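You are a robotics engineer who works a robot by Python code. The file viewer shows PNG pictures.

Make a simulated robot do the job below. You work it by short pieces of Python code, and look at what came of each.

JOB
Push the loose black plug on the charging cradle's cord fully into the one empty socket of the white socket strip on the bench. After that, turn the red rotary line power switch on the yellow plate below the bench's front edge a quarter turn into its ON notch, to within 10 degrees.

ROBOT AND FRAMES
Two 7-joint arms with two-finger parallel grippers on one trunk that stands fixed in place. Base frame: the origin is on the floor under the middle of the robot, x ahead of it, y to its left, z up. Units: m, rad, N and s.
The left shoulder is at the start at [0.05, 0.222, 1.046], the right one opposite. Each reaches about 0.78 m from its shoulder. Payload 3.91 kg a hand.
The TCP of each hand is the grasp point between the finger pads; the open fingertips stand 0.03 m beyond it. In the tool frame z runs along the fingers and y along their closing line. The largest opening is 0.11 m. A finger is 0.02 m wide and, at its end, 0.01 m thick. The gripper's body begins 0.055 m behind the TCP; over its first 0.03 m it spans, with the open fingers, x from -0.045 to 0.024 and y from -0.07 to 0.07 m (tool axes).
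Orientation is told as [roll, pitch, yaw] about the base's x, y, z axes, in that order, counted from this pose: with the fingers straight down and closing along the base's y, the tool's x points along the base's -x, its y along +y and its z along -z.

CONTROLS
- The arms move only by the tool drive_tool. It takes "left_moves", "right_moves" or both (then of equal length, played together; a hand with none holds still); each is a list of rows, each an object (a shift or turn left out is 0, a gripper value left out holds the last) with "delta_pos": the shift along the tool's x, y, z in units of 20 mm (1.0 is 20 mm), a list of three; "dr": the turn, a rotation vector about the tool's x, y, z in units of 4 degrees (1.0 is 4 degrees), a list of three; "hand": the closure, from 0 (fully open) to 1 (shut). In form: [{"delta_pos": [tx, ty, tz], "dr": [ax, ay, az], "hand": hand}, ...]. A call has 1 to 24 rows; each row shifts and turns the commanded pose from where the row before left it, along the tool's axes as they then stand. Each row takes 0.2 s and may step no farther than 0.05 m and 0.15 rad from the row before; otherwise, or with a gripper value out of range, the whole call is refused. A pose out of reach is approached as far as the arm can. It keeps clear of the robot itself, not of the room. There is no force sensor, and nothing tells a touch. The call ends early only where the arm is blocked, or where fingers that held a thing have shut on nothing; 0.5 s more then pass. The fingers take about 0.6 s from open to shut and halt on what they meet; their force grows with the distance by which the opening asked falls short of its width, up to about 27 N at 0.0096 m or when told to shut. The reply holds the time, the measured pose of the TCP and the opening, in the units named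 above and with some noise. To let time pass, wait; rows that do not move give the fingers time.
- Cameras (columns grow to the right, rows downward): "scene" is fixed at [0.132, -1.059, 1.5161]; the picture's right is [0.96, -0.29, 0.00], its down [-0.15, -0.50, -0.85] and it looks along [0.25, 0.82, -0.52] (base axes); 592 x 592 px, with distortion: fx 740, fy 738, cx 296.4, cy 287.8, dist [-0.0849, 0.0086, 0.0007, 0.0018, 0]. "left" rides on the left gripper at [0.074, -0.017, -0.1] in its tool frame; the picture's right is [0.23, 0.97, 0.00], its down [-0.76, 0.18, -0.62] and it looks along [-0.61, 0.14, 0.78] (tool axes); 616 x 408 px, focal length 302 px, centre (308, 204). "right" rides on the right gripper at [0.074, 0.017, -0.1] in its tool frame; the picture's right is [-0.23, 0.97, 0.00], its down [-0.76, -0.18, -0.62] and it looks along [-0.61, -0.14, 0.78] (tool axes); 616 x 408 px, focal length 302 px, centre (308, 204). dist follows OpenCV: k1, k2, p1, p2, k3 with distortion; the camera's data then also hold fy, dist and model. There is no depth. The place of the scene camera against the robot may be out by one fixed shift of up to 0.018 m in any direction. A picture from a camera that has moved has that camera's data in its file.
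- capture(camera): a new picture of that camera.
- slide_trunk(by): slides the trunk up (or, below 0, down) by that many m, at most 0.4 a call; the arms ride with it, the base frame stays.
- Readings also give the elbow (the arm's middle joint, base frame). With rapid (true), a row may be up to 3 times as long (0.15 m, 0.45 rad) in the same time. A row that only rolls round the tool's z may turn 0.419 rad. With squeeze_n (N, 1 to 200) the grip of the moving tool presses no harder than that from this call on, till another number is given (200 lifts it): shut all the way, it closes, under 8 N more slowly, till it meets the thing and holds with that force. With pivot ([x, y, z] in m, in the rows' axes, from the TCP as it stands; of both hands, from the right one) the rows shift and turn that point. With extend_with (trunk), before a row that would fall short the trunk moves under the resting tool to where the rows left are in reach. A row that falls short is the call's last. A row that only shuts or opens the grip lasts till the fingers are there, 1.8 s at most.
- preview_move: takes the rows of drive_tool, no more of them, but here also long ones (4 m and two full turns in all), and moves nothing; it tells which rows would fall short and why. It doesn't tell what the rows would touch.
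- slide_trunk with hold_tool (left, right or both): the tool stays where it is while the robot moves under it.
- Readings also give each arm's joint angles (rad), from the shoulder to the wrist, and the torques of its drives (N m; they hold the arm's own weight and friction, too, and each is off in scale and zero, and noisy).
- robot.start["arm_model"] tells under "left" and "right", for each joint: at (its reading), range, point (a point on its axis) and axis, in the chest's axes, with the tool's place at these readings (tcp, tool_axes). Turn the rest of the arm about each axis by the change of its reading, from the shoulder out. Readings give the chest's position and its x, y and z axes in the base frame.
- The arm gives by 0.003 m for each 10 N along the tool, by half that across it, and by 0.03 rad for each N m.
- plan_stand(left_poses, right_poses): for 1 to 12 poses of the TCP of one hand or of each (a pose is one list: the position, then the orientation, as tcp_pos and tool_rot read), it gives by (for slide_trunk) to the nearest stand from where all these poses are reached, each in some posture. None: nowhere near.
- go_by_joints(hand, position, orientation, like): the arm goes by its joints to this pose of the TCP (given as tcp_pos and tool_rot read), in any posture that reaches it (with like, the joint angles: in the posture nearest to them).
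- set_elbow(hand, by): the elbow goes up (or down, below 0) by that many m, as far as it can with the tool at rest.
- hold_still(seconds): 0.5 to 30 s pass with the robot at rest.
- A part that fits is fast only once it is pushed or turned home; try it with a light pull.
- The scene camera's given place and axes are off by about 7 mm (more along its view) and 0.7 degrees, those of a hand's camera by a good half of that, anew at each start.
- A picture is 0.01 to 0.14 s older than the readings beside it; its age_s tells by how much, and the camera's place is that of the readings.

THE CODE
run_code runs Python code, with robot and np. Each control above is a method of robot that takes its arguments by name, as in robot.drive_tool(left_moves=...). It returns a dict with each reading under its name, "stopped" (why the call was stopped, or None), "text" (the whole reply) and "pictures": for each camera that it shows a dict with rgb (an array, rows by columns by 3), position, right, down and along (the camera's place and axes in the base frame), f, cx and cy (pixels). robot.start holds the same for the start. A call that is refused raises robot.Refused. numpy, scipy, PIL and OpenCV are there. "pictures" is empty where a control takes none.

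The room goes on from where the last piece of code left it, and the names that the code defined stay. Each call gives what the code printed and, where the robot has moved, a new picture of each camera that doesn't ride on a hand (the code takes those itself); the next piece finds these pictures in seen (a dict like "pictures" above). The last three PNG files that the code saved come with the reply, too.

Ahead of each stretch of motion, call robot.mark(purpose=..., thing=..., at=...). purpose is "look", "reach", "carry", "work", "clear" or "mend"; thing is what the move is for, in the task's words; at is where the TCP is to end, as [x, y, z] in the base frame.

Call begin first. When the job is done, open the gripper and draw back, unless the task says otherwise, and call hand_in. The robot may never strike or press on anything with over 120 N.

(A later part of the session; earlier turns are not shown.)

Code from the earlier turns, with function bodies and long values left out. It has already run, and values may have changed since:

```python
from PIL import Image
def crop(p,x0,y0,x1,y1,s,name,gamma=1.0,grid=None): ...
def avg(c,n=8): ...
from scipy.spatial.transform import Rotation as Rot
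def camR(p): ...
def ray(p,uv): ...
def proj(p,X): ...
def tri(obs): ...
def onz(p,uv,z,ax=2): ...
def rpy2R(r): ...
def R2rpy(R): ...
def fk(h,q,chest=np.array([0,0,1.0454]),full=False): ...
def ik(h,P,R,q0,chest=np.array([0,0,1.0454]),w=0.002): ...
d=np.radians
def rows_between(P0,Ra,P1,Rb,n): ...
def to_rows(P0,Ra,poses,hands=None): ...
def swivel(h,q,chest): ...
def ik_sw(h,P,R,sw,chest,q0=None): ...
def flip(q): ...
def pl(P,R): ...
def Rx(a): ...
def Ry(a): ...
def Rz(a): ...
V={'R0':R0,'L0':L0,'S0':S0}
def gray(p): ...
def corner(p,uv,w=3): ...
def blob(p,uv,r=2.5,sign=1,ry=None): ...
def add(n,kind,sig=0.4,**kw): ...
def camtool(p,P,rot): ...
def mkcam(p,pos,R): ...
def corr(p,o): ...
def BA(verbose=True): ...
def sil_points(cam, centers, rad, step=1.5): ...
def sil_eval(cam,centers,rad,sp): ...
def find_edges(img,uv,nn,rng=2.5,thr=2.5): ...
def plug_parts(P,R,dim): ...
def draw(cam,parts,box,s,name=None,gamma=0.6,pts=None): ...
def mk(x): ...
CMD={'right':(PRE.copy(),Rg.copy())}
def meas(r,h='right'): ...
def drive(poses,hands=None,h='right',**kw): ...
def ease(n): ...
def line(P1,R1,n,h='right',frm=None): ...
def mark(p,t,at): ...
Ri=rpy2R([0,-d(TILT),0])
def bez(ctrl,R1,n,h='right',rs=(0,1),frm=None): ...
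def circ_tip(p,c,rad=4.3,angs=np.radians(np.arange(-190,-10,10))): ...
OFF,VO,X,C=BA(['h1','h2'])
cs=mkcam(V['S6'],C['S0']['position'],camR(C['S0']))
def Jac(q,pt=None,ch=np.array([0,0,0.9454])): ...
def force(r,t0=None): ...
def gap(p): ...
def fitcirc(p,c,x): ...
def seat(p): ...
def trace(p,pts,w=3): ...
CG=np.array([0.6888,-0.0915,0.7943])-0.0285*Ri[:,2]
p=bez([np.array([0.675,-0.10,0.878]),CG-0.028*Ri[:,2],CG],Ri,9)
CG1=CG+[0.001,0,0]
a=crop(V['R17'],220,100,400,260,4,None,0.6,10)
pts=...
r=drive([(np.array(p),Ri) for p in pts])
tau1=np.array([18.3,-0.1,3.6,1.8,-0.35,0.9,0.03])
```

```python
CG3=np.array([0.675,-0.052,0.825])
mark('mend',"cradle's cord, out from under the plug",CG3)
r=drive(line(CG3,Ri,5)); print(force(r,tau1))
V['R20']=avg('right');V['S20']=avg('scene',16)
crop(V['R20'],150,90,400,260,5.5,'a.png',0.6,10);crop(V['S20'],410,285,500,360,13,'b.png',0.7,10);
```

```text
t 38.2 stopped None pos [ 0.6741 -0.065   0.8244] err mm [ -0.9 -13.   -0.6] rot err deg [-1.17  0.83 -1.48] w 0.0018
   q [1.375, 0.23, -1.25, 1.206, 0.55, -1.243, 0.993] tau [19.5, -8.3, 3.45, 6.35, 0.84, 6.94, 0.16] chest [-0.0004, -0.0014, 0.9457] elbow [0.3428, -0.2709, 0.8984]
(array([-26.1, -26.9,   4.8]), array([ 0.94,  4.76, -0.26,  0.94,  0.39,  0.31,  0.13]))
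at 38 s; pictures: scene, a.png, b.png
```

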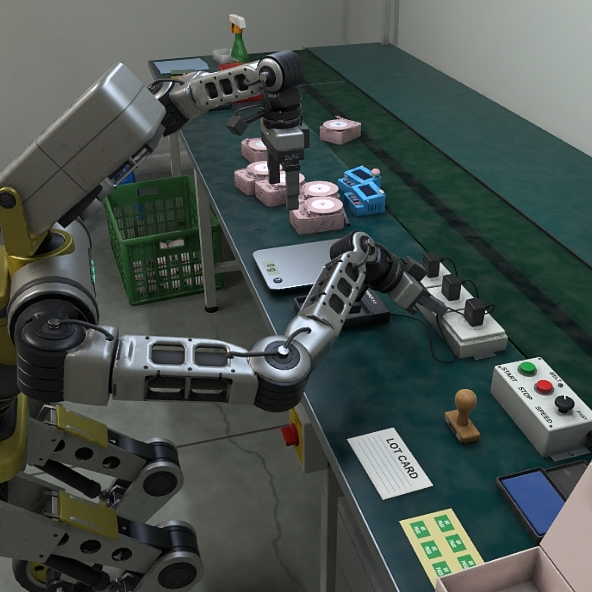

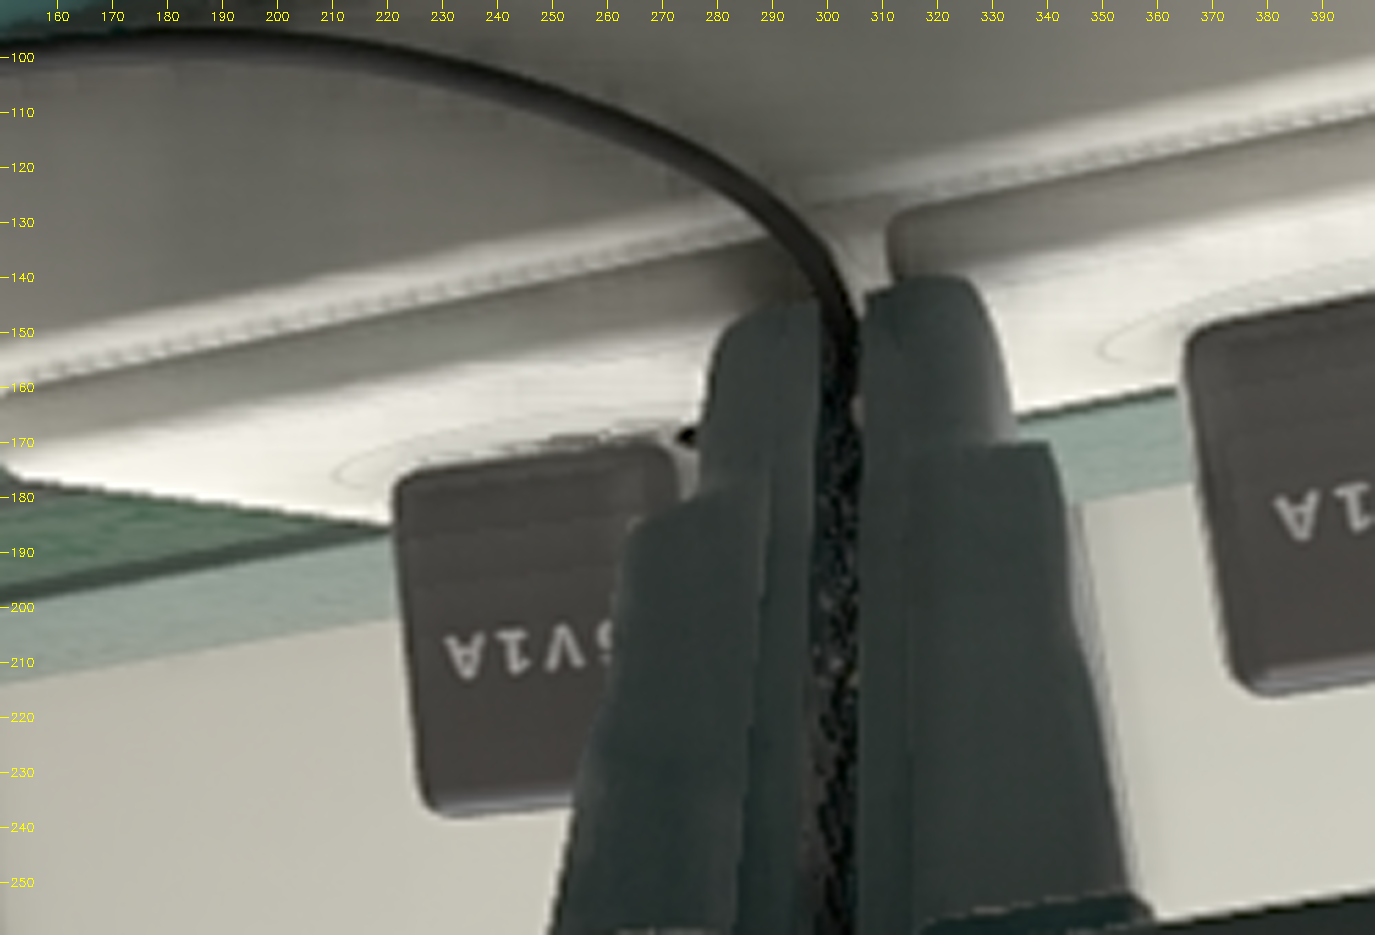

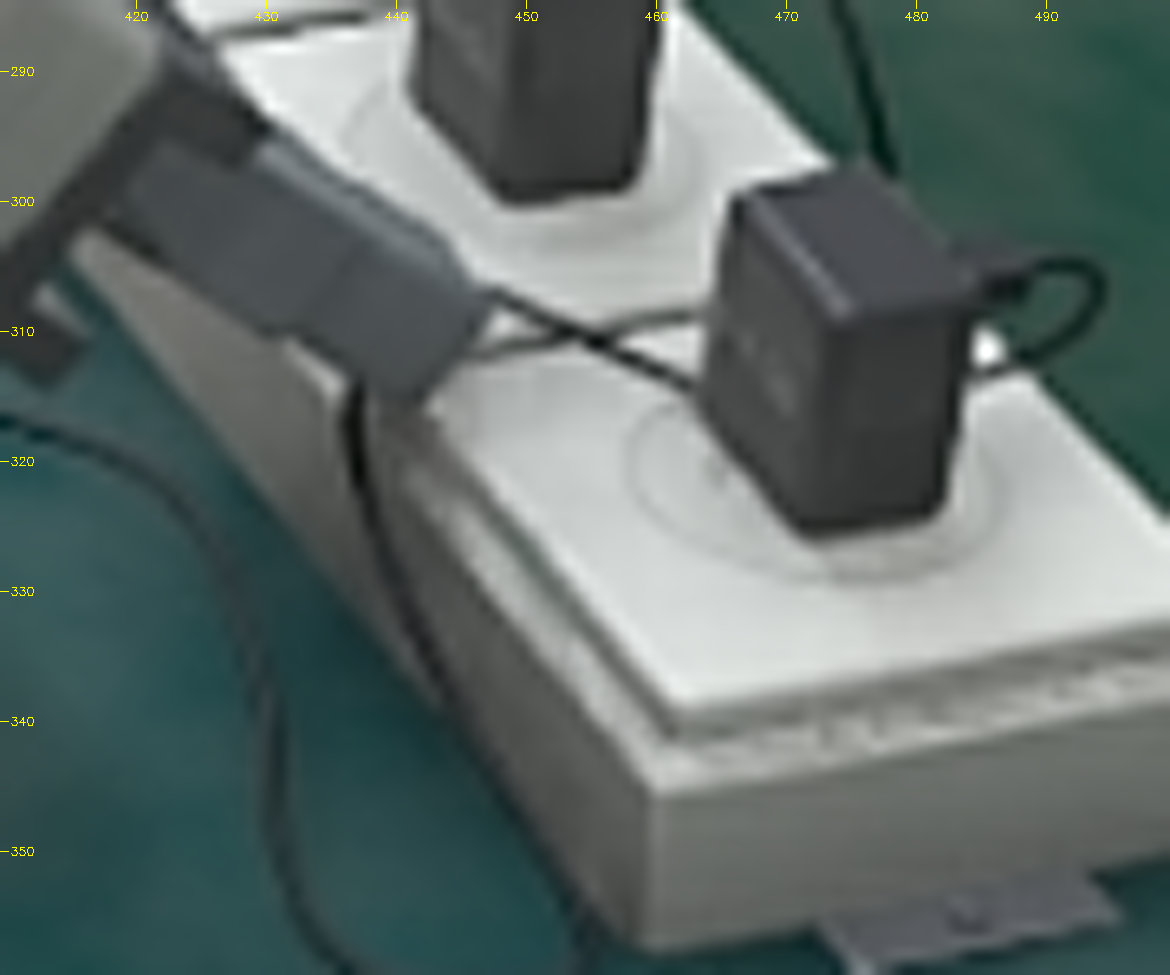

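```python
pts=[[0.6742,-0.058,0.828],[0.6742,-0.061,0.831],[0.6747,-0.058,0.833],[0.675,-0.054,0.834],[0.675,-0.051,0.8345],[0.675,-0.0495,0.835]]
mark('mend',"cradle's cord, out from under the plug",pts[-1])
r=drive([(np.array(p),Ri) for p in pts]); print(force(r,tau1))
V['R21']=avg('right');V['S21']=avg('scene',16)
crop(V['R21'],150,70,400,240,5.5,'a.png',0.6,10);crop(V['S21'],410,285,500,360,13,'b.png',0.7,10);
```

```text
t 39.8 stopped None pos [ 0.6775 -0.0545  0.8307] err mm [ 2.5 -5.  -4.3] rot err deg [-0.28  0.26 -0.7 ] w 0.002
   q [1.386, 0.208, -1.239, 1.185, 0.553, -1.227, 0.986] tau [20.65, -2.92, 3.89, 4.8, 0.22, 1.86, 0.03] chest [0.0002, -0.0007, 0.9489] elbow [0.3407, -0.2653, 0.8982]
(array([ 3.4, -5.3, -3.2]), array([ 0.73,  1.26, -0.45,  0.24,  0.1 ,  0.08, -0.  ]))
at 40 s; pictures: scene, a.png, b.png
```

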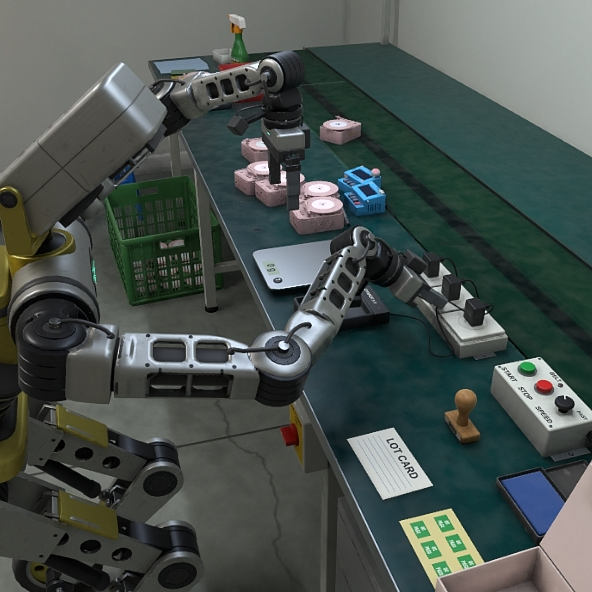

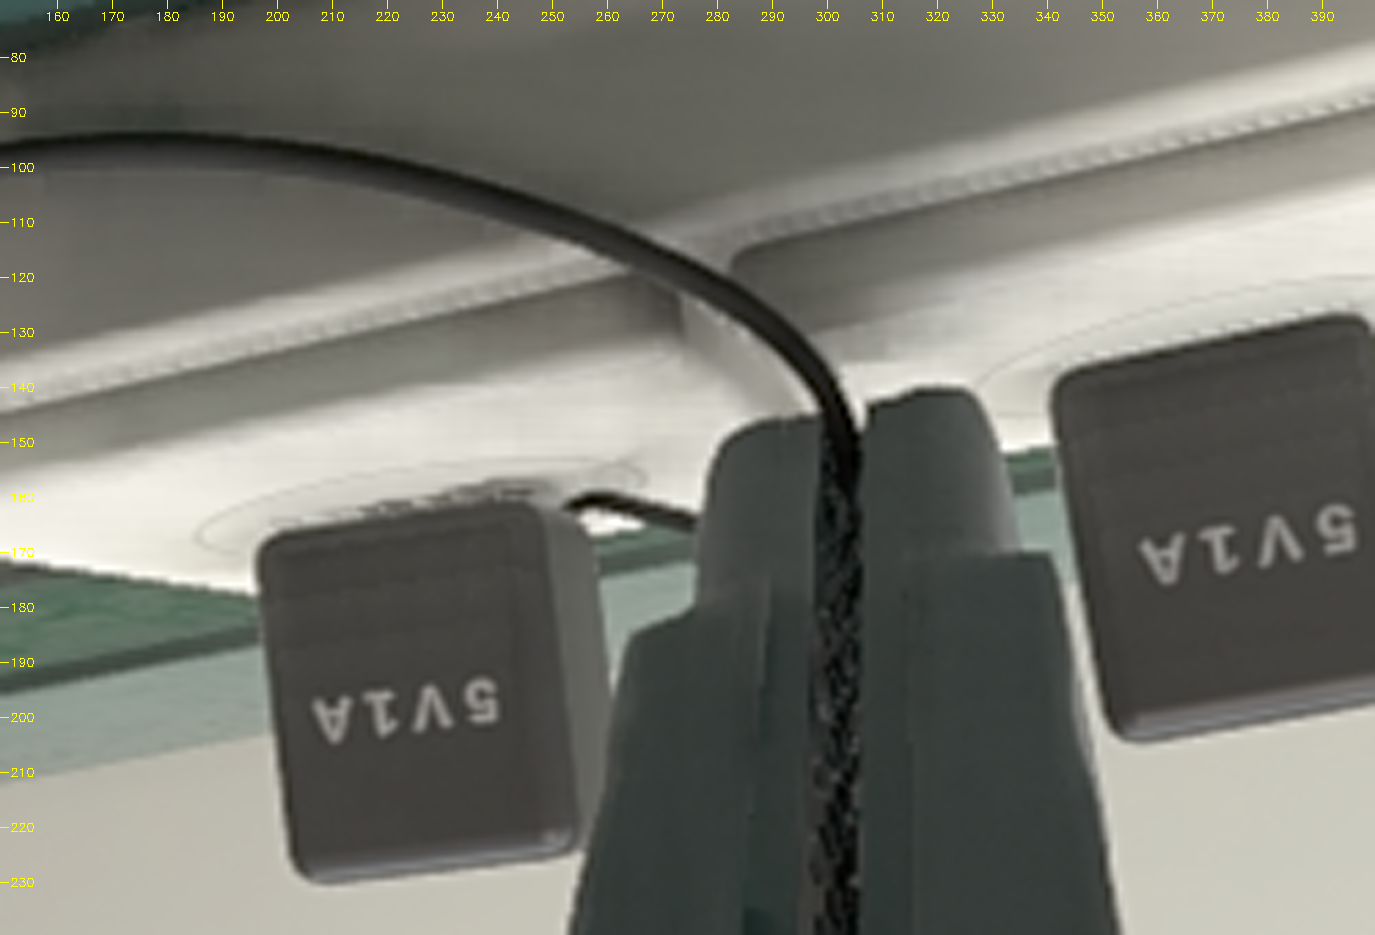

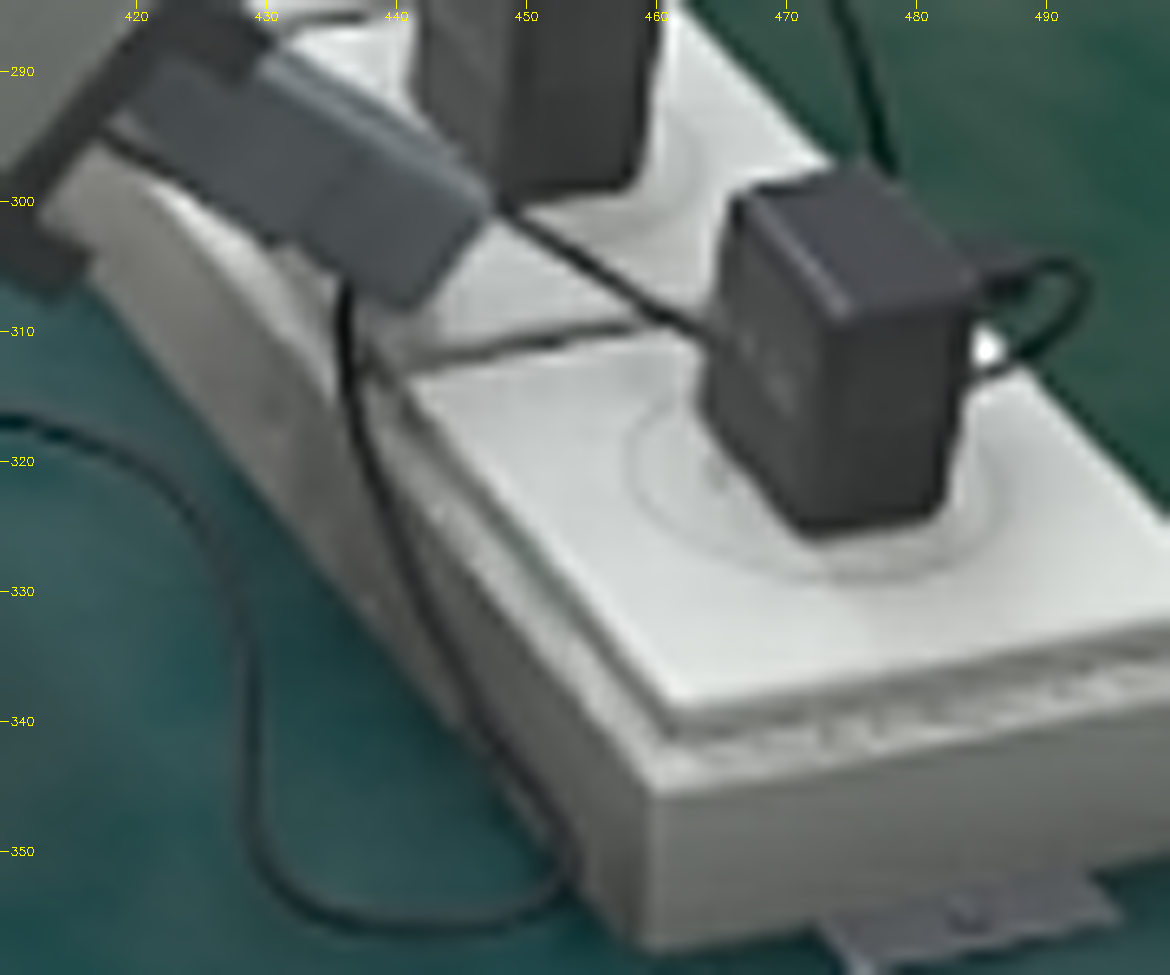

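```python
CG4=np.array([0.679,-0.038,0.840])
mark('mend',"cradle's cord, out from under the plug",CG4)
r=drive(line(CG4,Ri,5)); print(force(r,tau1))
V['R22']=avg('right');V['S22']=avg('scene',16)
crop(V['R22'],130,50,400,230,5,'a.png',0.6,10);crop(V['S22'],410,280,500,360,13,'b.png',0.7,10);
```

```text
t 41.1 stopped None pos [ 0.6807 -0.0412  0.8356] err mm [ 1.7 -3.2 -4.4] rot err deg [-0.11  0.32 -0.42] w 0.002
   q [1.398, 0.166, -1.236, 1.136, 0.555, -1.222, 0.976] tau [20.75, -1.72, 3.7, 3.69, -0.07, 1.55, 0.02] chest [0.0001, -0.0006, 0.9489] elbow [0.3428, -0.251, 0.903]
(array([ 2.1, -3.2, -2.8]), array([ 0.93,  0.88, -0.58,  0.12,  0.09,  0.06, -0.01]))
at 41 s; pictures: scene, a.png, b.png
```

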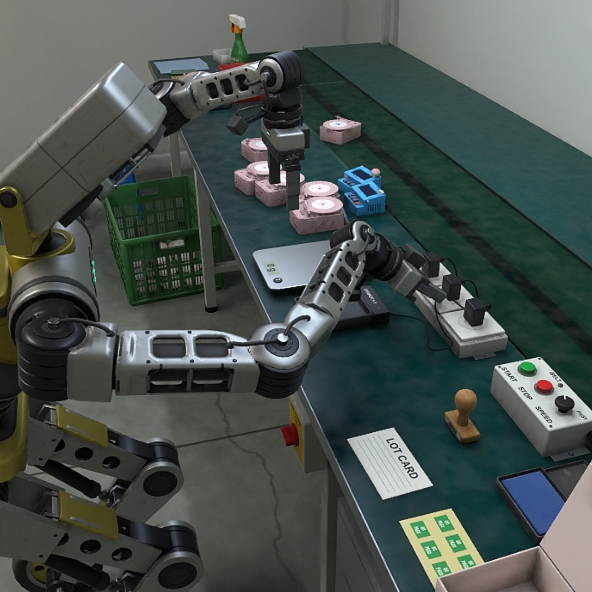

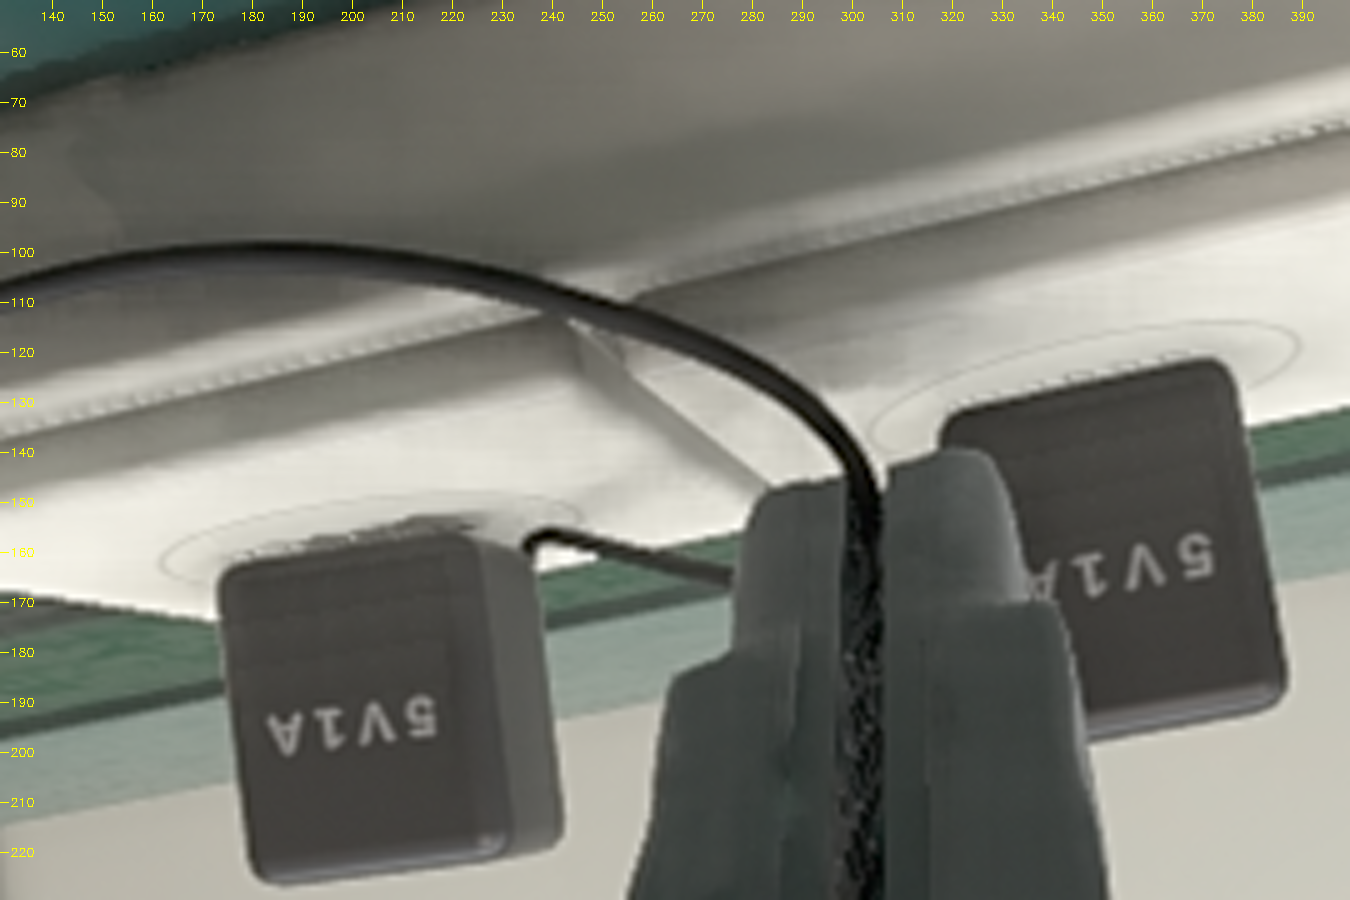

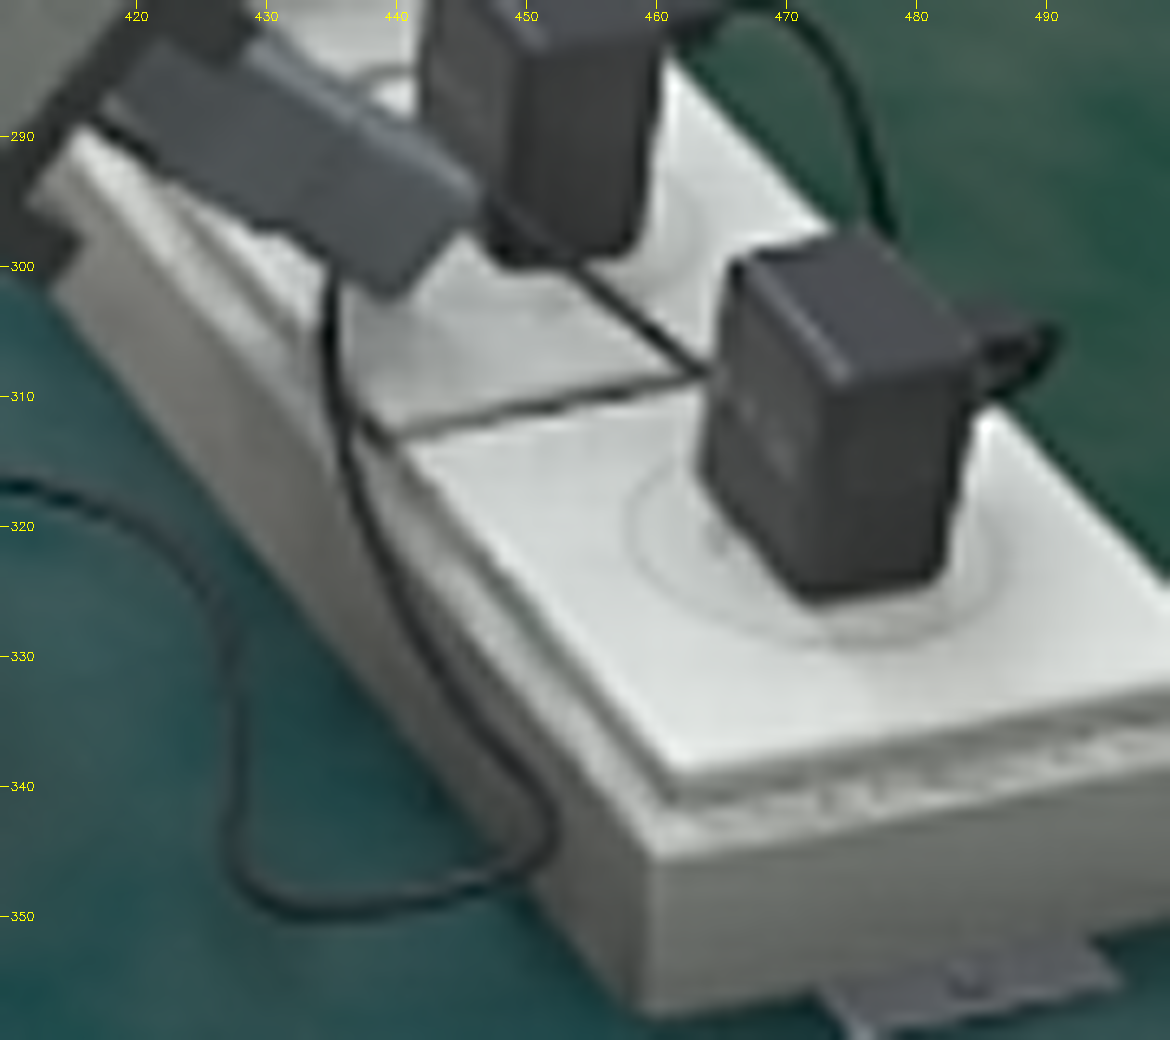

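```python
R60=rpy2R([0,-d(60),0])
from scipy.interpolate import CubicSpline
def spl(way,R1,n,h='right',rs=(0,1)):
    P0,Ra=CMD[h]; pts=np.array([P0,*way]); L=np.r_[0,np.cumsum(np.linalg.norm(np.diff(pts,axis=0),axis=1))]; cs_=CubicSpline(L/L[-1],pts,bc_type='natural'); rv=Rot.from_matrix(Ra.T@R1).as_rotvec()
    return [(cs_(s),Ra@Rot.from_rotvec(rv*np.clip((s-rs[0])/(rs[1]-rs[0]),0,1)).as_matrix()) for s in ease(n)]
way=[[0.690,-0.052,0.851],[0.708,-0.058,0.861],[0.728,-0.058,0.862],[0.745,-0.057,0.862],[0.754,-0.055,0.865]]
p=spl(way,R60,10)
t=robot.preview_move(right_moves=to_rows(*CMD['right'],p))['text'];print(t)
if 'every row' in t:
    mark('mend',"cradle's cord, off the plug's corner",way[-1])
    r=drive(p); print(force(r))
    V['R23']=avg('right');V['S23']=avg('scene',16)
    crop(V['R23'],50,0,450,240,3.5,'a.png',0.6,20);crop(V['S23'],380,260,510,370,10,'b.png',0.7,10);
```

```text
every row is in reach
t 43.5 stopped None pos [ 0.7552 -0.0547  0.8648] err mm [ 1.2  0.3 -0.2] rot err deg [-0.09  0.18 -0.21] w 0.002
   q [1.471, 0.003, -1.201, 0.663, 0.515, -0.897, 0.827] tau [21.67, 0.09, 2.06, 1.92, -0.24, 0.96, 0.0] chest [-0.0002, -0.0004, 0.9489] elbow [0.3488, -0.2044, 0.9233]
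(array([-0.8, -0.1,  0.2]), array([ 1.25, -0.14, -0.94, -0.38,  0.13,  0.01, -0.03]))
at 43 s; pictures: scene, a.png, b.png
```

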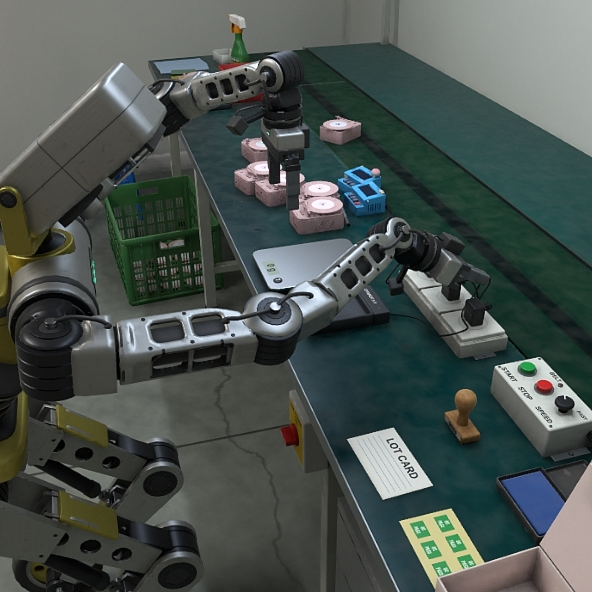

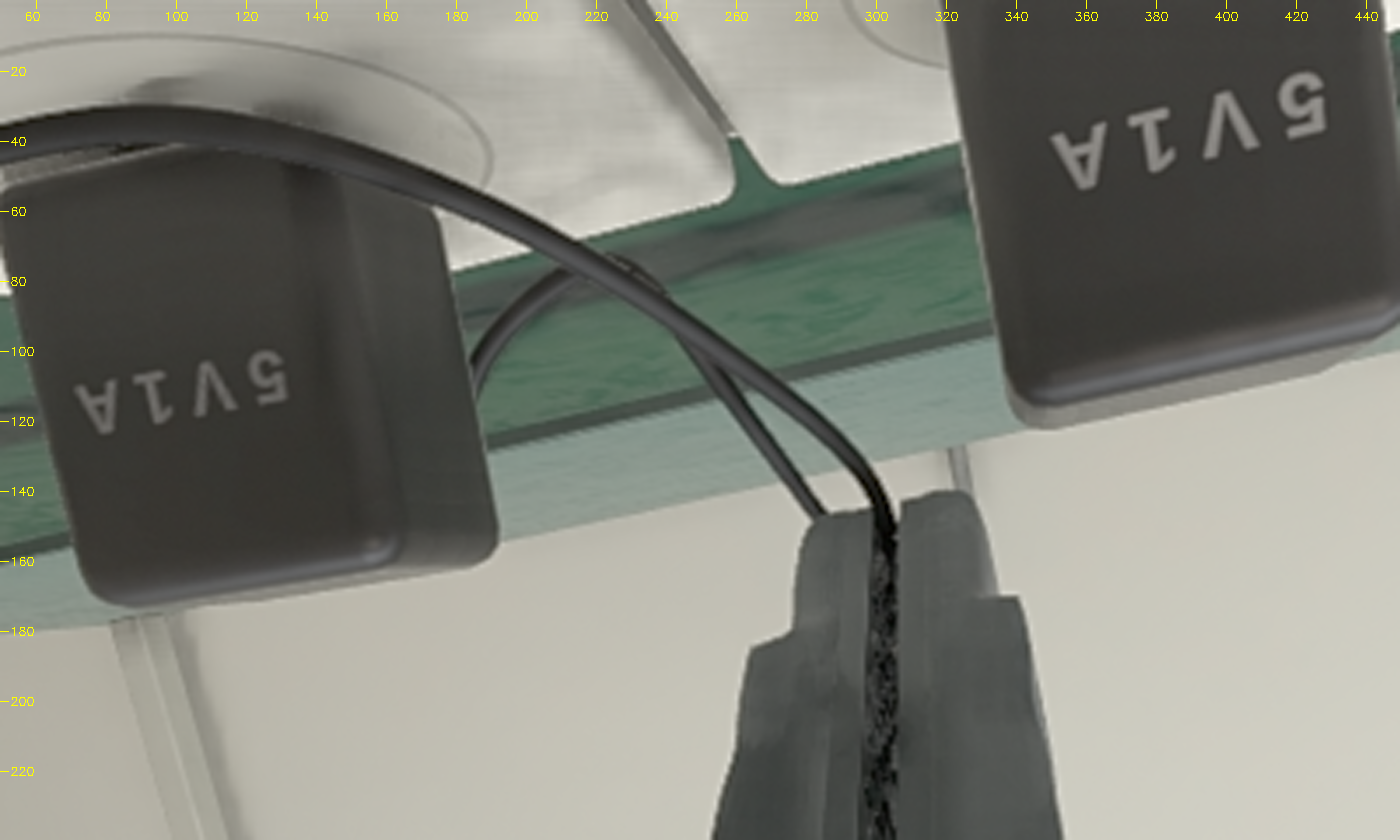

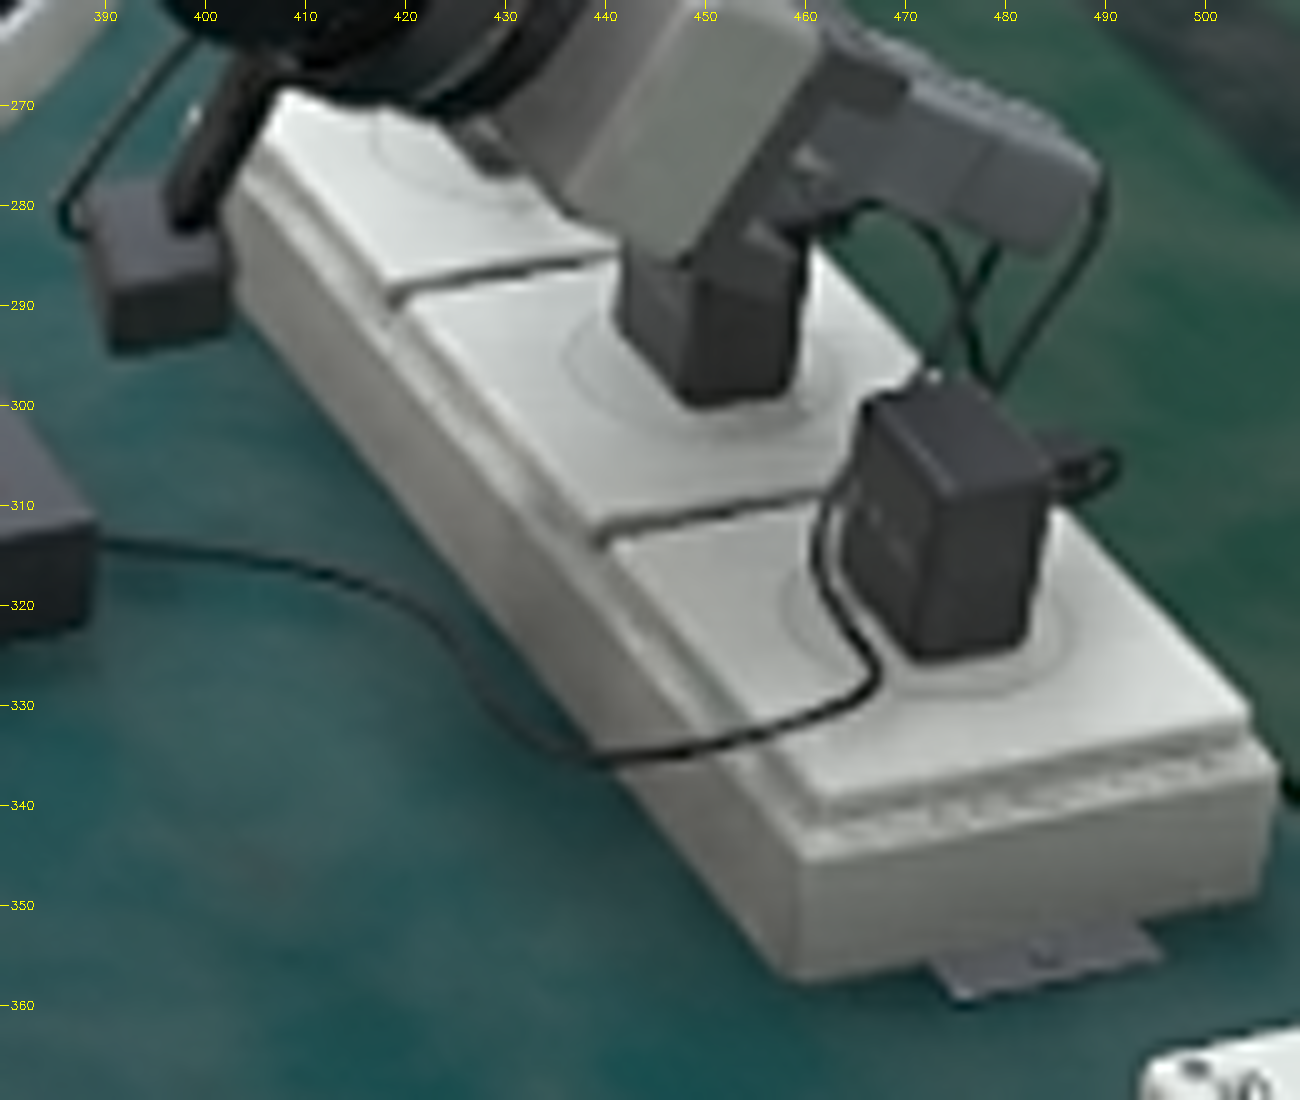

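```python
LAY=np.array([0.692,-0.060,0.834])
mark('mend',"cradle's cord, laid beside the plug",LAY)
r=drive(bez([np.array([0.715,-0.062,0.860]),LAY],Ri,6))
UP=np.array([0.7183,-0.1080,0.872])
mark('mend','plug, grip anew to press it home',UP)
p=[(LAY,Ri),(LAY,Ri)]+bez([LAY+[-0.012,0,0.022],np.array([0.690,-0.105,0.885]),UP],Ri,7)
r=drive(p,[0.86,None,None,None,0.75,0.62,0.58,None,None],squeeze_n=200)
V['R24']=avg('right');V['S24']=avg('scene',16);seat(V['R24'])
crop(V['R24'],200,0,500,200,4.5,'a.png',0.6,20);crop(V['S24'],380,260,510,370,10,'b.png',0.7,10);
```

```text
t 45.0 stopped None pos [ 0.6931 -0.0589  0.8343] err mm [1.1 1.1 0.3] rot err deg [-0.04 -0.14 -0.22] w 0.002
   q [1.396, 0.195, -1.23, 1.11, 0.571, -1.169, 0.939] tau [19.66, 0.03, 3.19, 1.66, -0.34, 0.59, 0.03] chest [-0.0002, -0.0004, 0.9488] elbow [0.343, -0.2621, 0.9043]
t 47.5 stopped None pos [ 0.7183 -0.1069  0.8716] err mm [ 0.   1.1 -0.4] rot err deg [-0.04 -0.14 -0.1 ] w 0.0461
   q [1.457, 0.236, -1.161, 1.0, 0.663, -1.127, 0.763] tau [20.68, -0.27, 3.14, 2.14, -0.19, 0.86, 0.0] chest [-0.0003, -0.0004, 0.9488] elbow [0.3423, -0.2739, 0.9204]
mine [ 0.7367 -0.1079  0.7996] bottom [ 0.7   1.05  1.2   1.45 -0.65] top [40.45 40.8  41.05 40.55 41.55] label y,z [-1.53 22.17]
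neighbour [ 0.6559 -0.0468  0.838 ] bottom [-2.3 -2.3 -2.3 -2.3 -2.3] top [39.75 38.6  37.2  37.2  37.2 ] label y,z [-7.55 21.51]
at 48 s; pictures: scene, a.png, b.png
```

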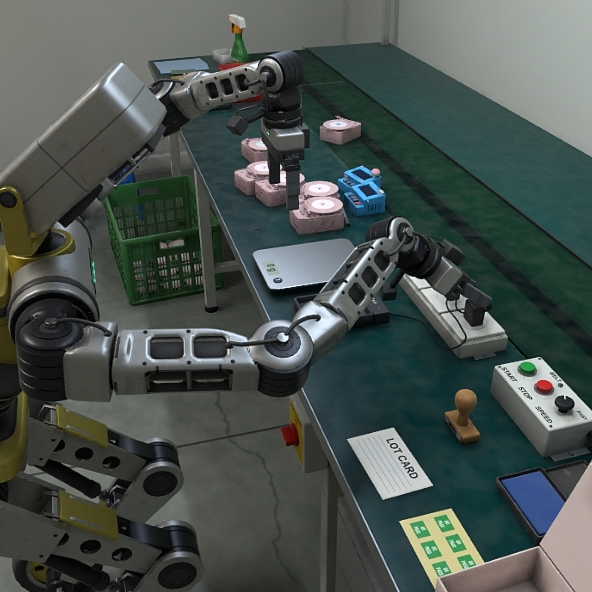

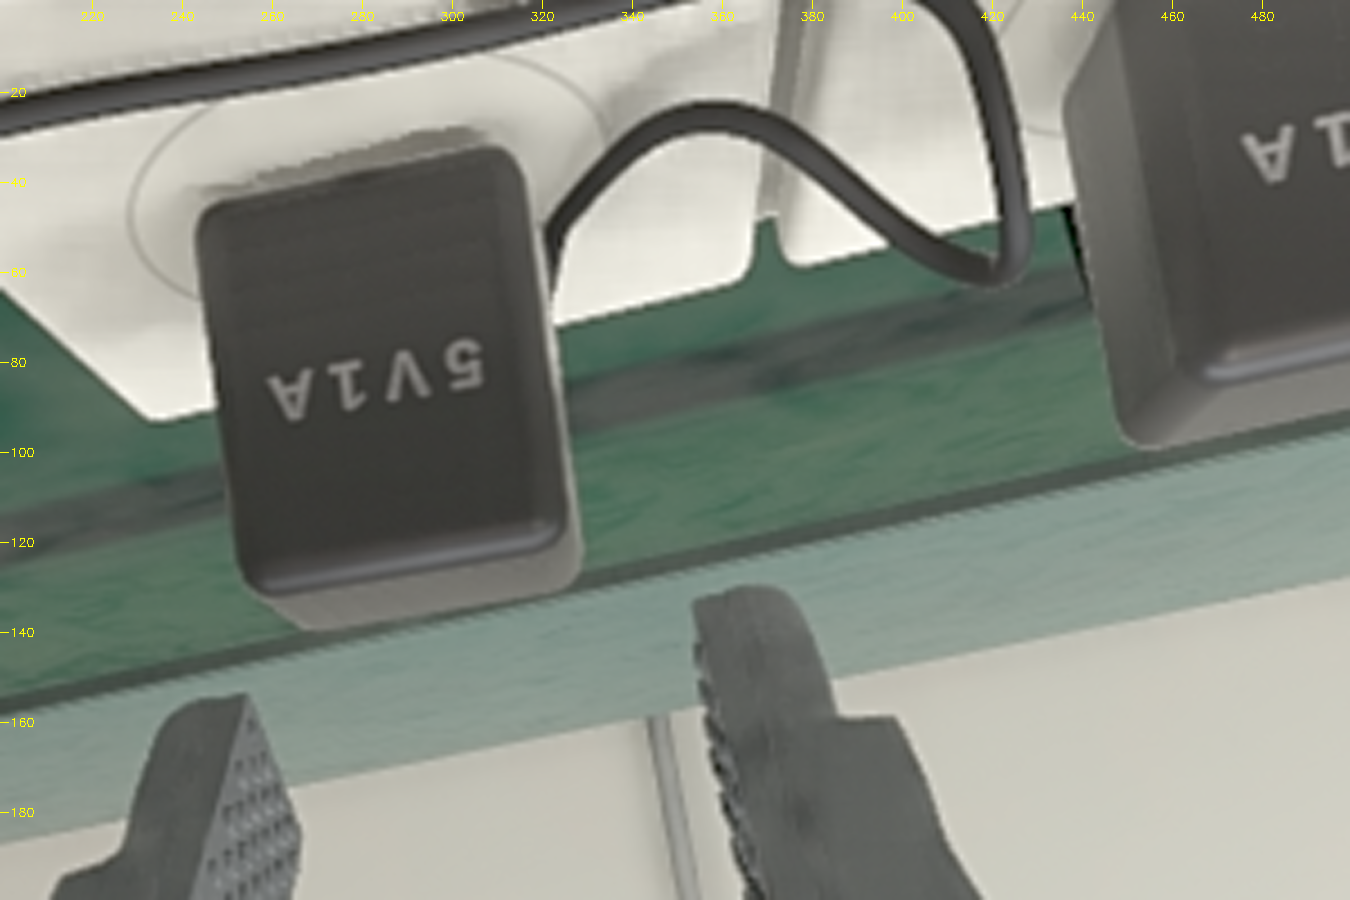

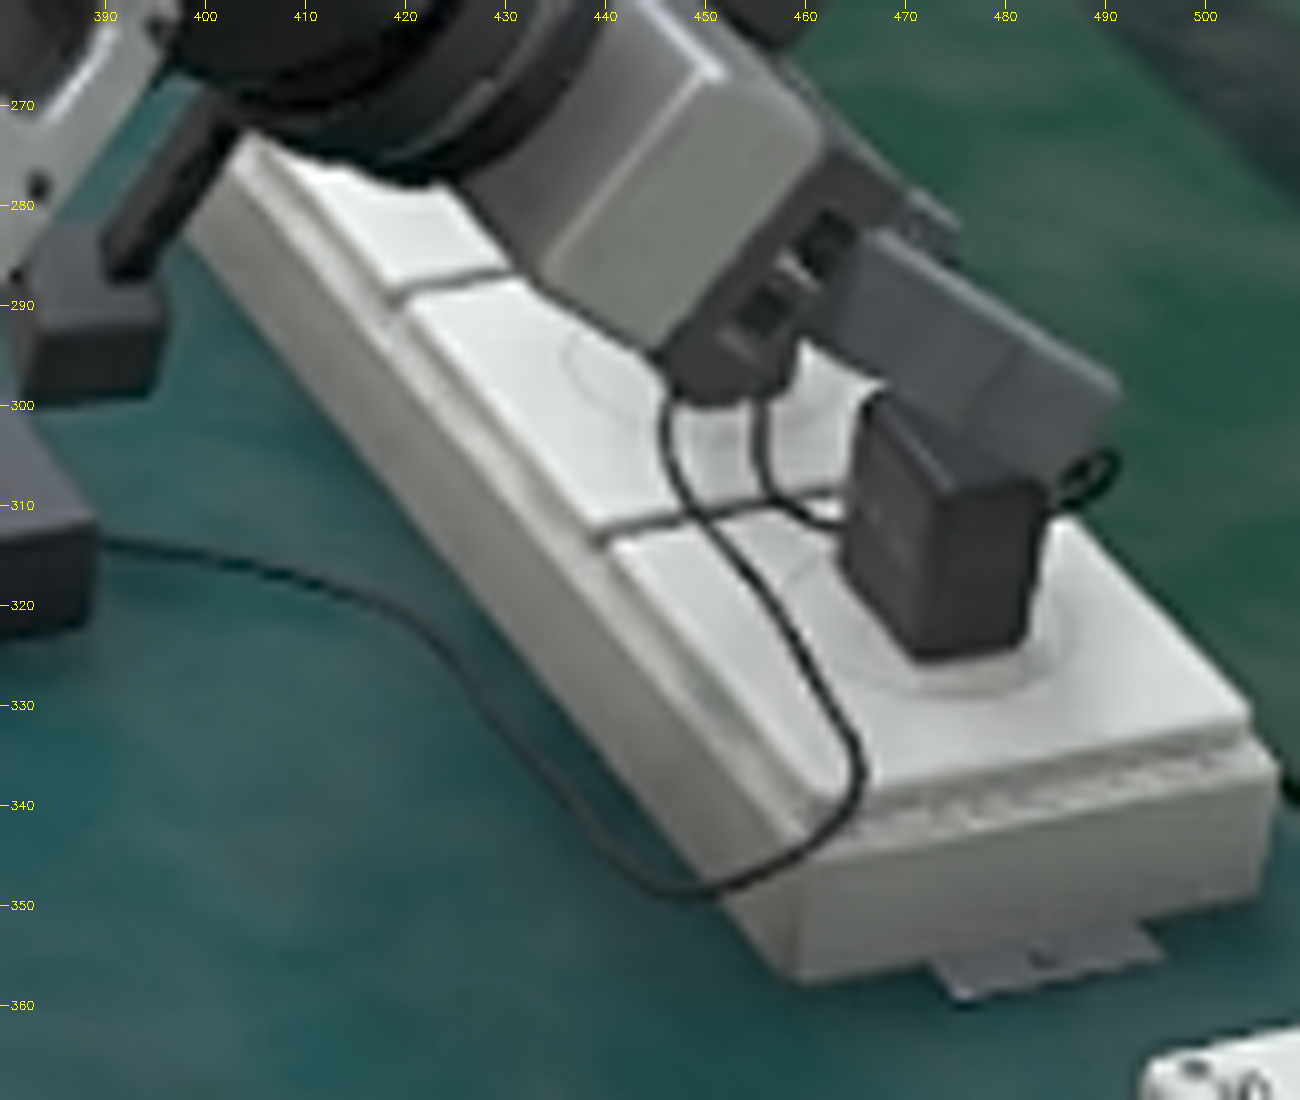

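```python
c24=corr(V['R24'],OFF['R']); SC=(X['h1']+X['h2'])/2; c24=mkcam(c24,c24['position']+SC-[0.7367,-0.1079,0.7996],camR(c24))
for dz in [0,0.005,0.01]: print('rear corner',dz,proj(c24,SC+[0.011,0.0165,dz]),proj(cs,SC+[0.011,0.0165,dz]))
rc=np.array([(321.5,62),(323,50),(332,38),(345,27.5),(357,25),(372,30),(388,42),(405,55),(419,60)],float)
rc=np.concatenate([np.linspace(rc[i],rc[i+1],30) for i in range(len(rc)-1)])
for u in [(455.5,301),(456.5,308),(459.5,311),(463,312.2),(468,312.5),(473,312.3),(478,311.5),(485,310)]:
    res=[tri([(cs,u),(c24,v)]) for v in rc]; k=np.argmin([np.linalg.norm(q[1][1]) for q in res]); print(u,np.round(rc[k]),np.round((res[k][0]-SC)*1000,1),res[k][1])
for v in [(321.5,62),(323,50),(332,38)]: print(v,np.round((onz(c24,v,SC[0]+0.011,0)-SC)*1000,1),np.round((onz(c24,v,SC[2]+0.0013)-SC)*1000,1))
crop(V['R24'],290,15,370,85,14,'a.png',0.5,10);
```

```text
rear corner 0 [[318.9102  48.25  ]] [[473.3841 315.5151]]
rear corner 0.005 [[320.697   58.0595]] [[473.7118 313.1621]]
rear corner 0.01 [[322.4842  67.8713]] [[474.0405 310.7998]]
(455.5, 301) [391.  44.] [-11.2  46.1  16.9] [array([ 0., -0.]), array([-0., -0.])]
(456.5, 308) [322.  59.] [-24.4  17.2  22.1] [array([-0.,  0.]), array([0., 0.])]
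(459.5, 311) [329.  42.] [-15.2  21.4  11.5] [array([ 0., -0.]), array([-0., -0.])]
(463, 312.2) [330.  40.] [-7.4 22.2  7. ] [array([-0.,  0.]), array([0., 0.])]
(468, 312.5) [358.  25.] [12.1 37.4 -6.8] [array([-0.,  0.]), array([0., 0.])]
(473, 312.3) [322.  60.] [ 9.5 16.8  6.9] [array([ 0., -0.]), array([-0., -0.])]
(478, 311.5) [373.  30.] [ 39.4  48.4 -16.6] [array([-0.,  0.]), array([0., 0.])]
(485, 310) [380.  36.] [ 58.5  55.7 -21.4] [array([-0.,  0.]), array([0.1, 0.1])]
(321.5, 62) [11.  16.5  7. ] [23.6 16.4  1.3]
(323, 50) [11.  18.3  1.4] [11.1 18.3  1.3]
(332, 38) [11.  23.8 -3.4] [ 2.1 23.4  1.3]
at 48 s; pictures: a.png
```

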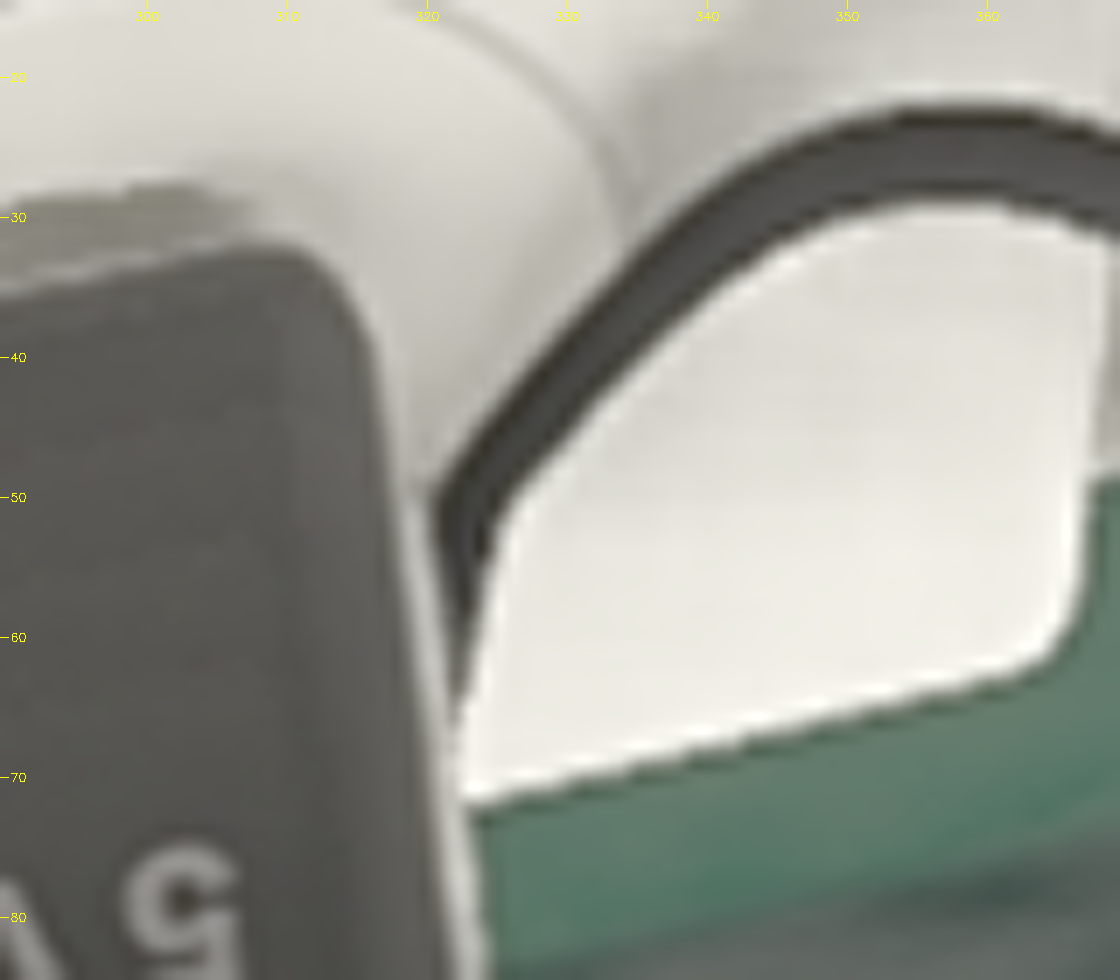

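```python
G2=np.array([0.7278,-0.1082,0.8368])
mark('mend','plug, grip anew to press it home',G2)
r=drive(bez([G2+[0,0,0.018],G2],Ri,5))
V['R25']=avg('right',4); a=crop(V['R25'],220,70,420,230,4,None,0.6,20)
r=drive([(G2,Ri)],[1.0])
mark('work','plug into the empty socket',G2-[0,0,0.001])
r=drive(line(G2-[0,0,0.018],Ry(0.8)@Ri,6)); print(force(r))
V['R26']=avg('right');V['S26']=avg('scene',16);seat(V['R26'])
Image.fromarray(a).save('c.png');crop(V['R26'],230,20,616,240,4,'a.png',0.6,10);crop(V['S26'],435,280,510,345,14,'b.png',0.8,10);
```

```text
t 49.0 stopped None pos [ 0.7283 -0.108   0.8376] err mm [0.5 0.2 0.8] rot err deg [-0.04 -0.08  0.13] w 0.0461
   q [1.421, 0.22, -1.206, 0.941, 0.651, -1.044, 0.782] tau [20.16, 0.41, 3.01, 2.16, -0.26, 0.92, 0.06] chest [0.0006, 0.0009, 0.9457] elbow [0.3414, -0.2683, 0.9125]
t 49.9 stopped None pos [ 0.7273 -0.1091  0.8373] err mm [-0.5 -0.9  0.5] rot err deg [-0.14 -0.43 -0.18] w 0.0333
   q [1.421, 0.222, -1.206, 0.944, 0.648, -1.044, 0.785] tau [19.61, -0.66, 2.95, 2.96, 0.06, 0.91, 0.11] chest [0.0006, 0.0008, 0.9457] elbow [0.3414, -0.2683, 0.9125]
t 51.4 stopped None pos [ 0.7278 -0.1074  0.8362] err mm [ 0.   0.8 17.4] rot err deg [-0.21 -1.28  0.07] w 0.0332
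   q [1.414, 0.215, -1.201, 0.934, 0.642, -1.033, 0.778] tau [1.79, -1.87, -0.49, 0.73, 1.92, -1.88, 0.07] chest [-0.0033, 0.0016, 0.9476] elbow [0.342, -0.2661, 0.9052]
(array([ 6.6, -1. , 21.6]), array([-3.28, -0.97,  2.3 ,  0.35, -0.28, -0.07,  0.04]))
mine [ 0.7353 -0.1081  0.7995] bottom [0. 0. 0. 0. 0.] top [39.5  39.45 39.45 39.45 39.4 ] label y,z [ 0.47 21.31]
neighbour [ 0.7358 -0.0196  0.7992] bottom [-0.8  -0.6  -0.55 -0.75 -0.75] top [40.05 40.05 40.05 40.   40.  ] label y,z [ 1.53 21.77]
at 51 s; pictures: scene, c.png, a.png, b.png
```

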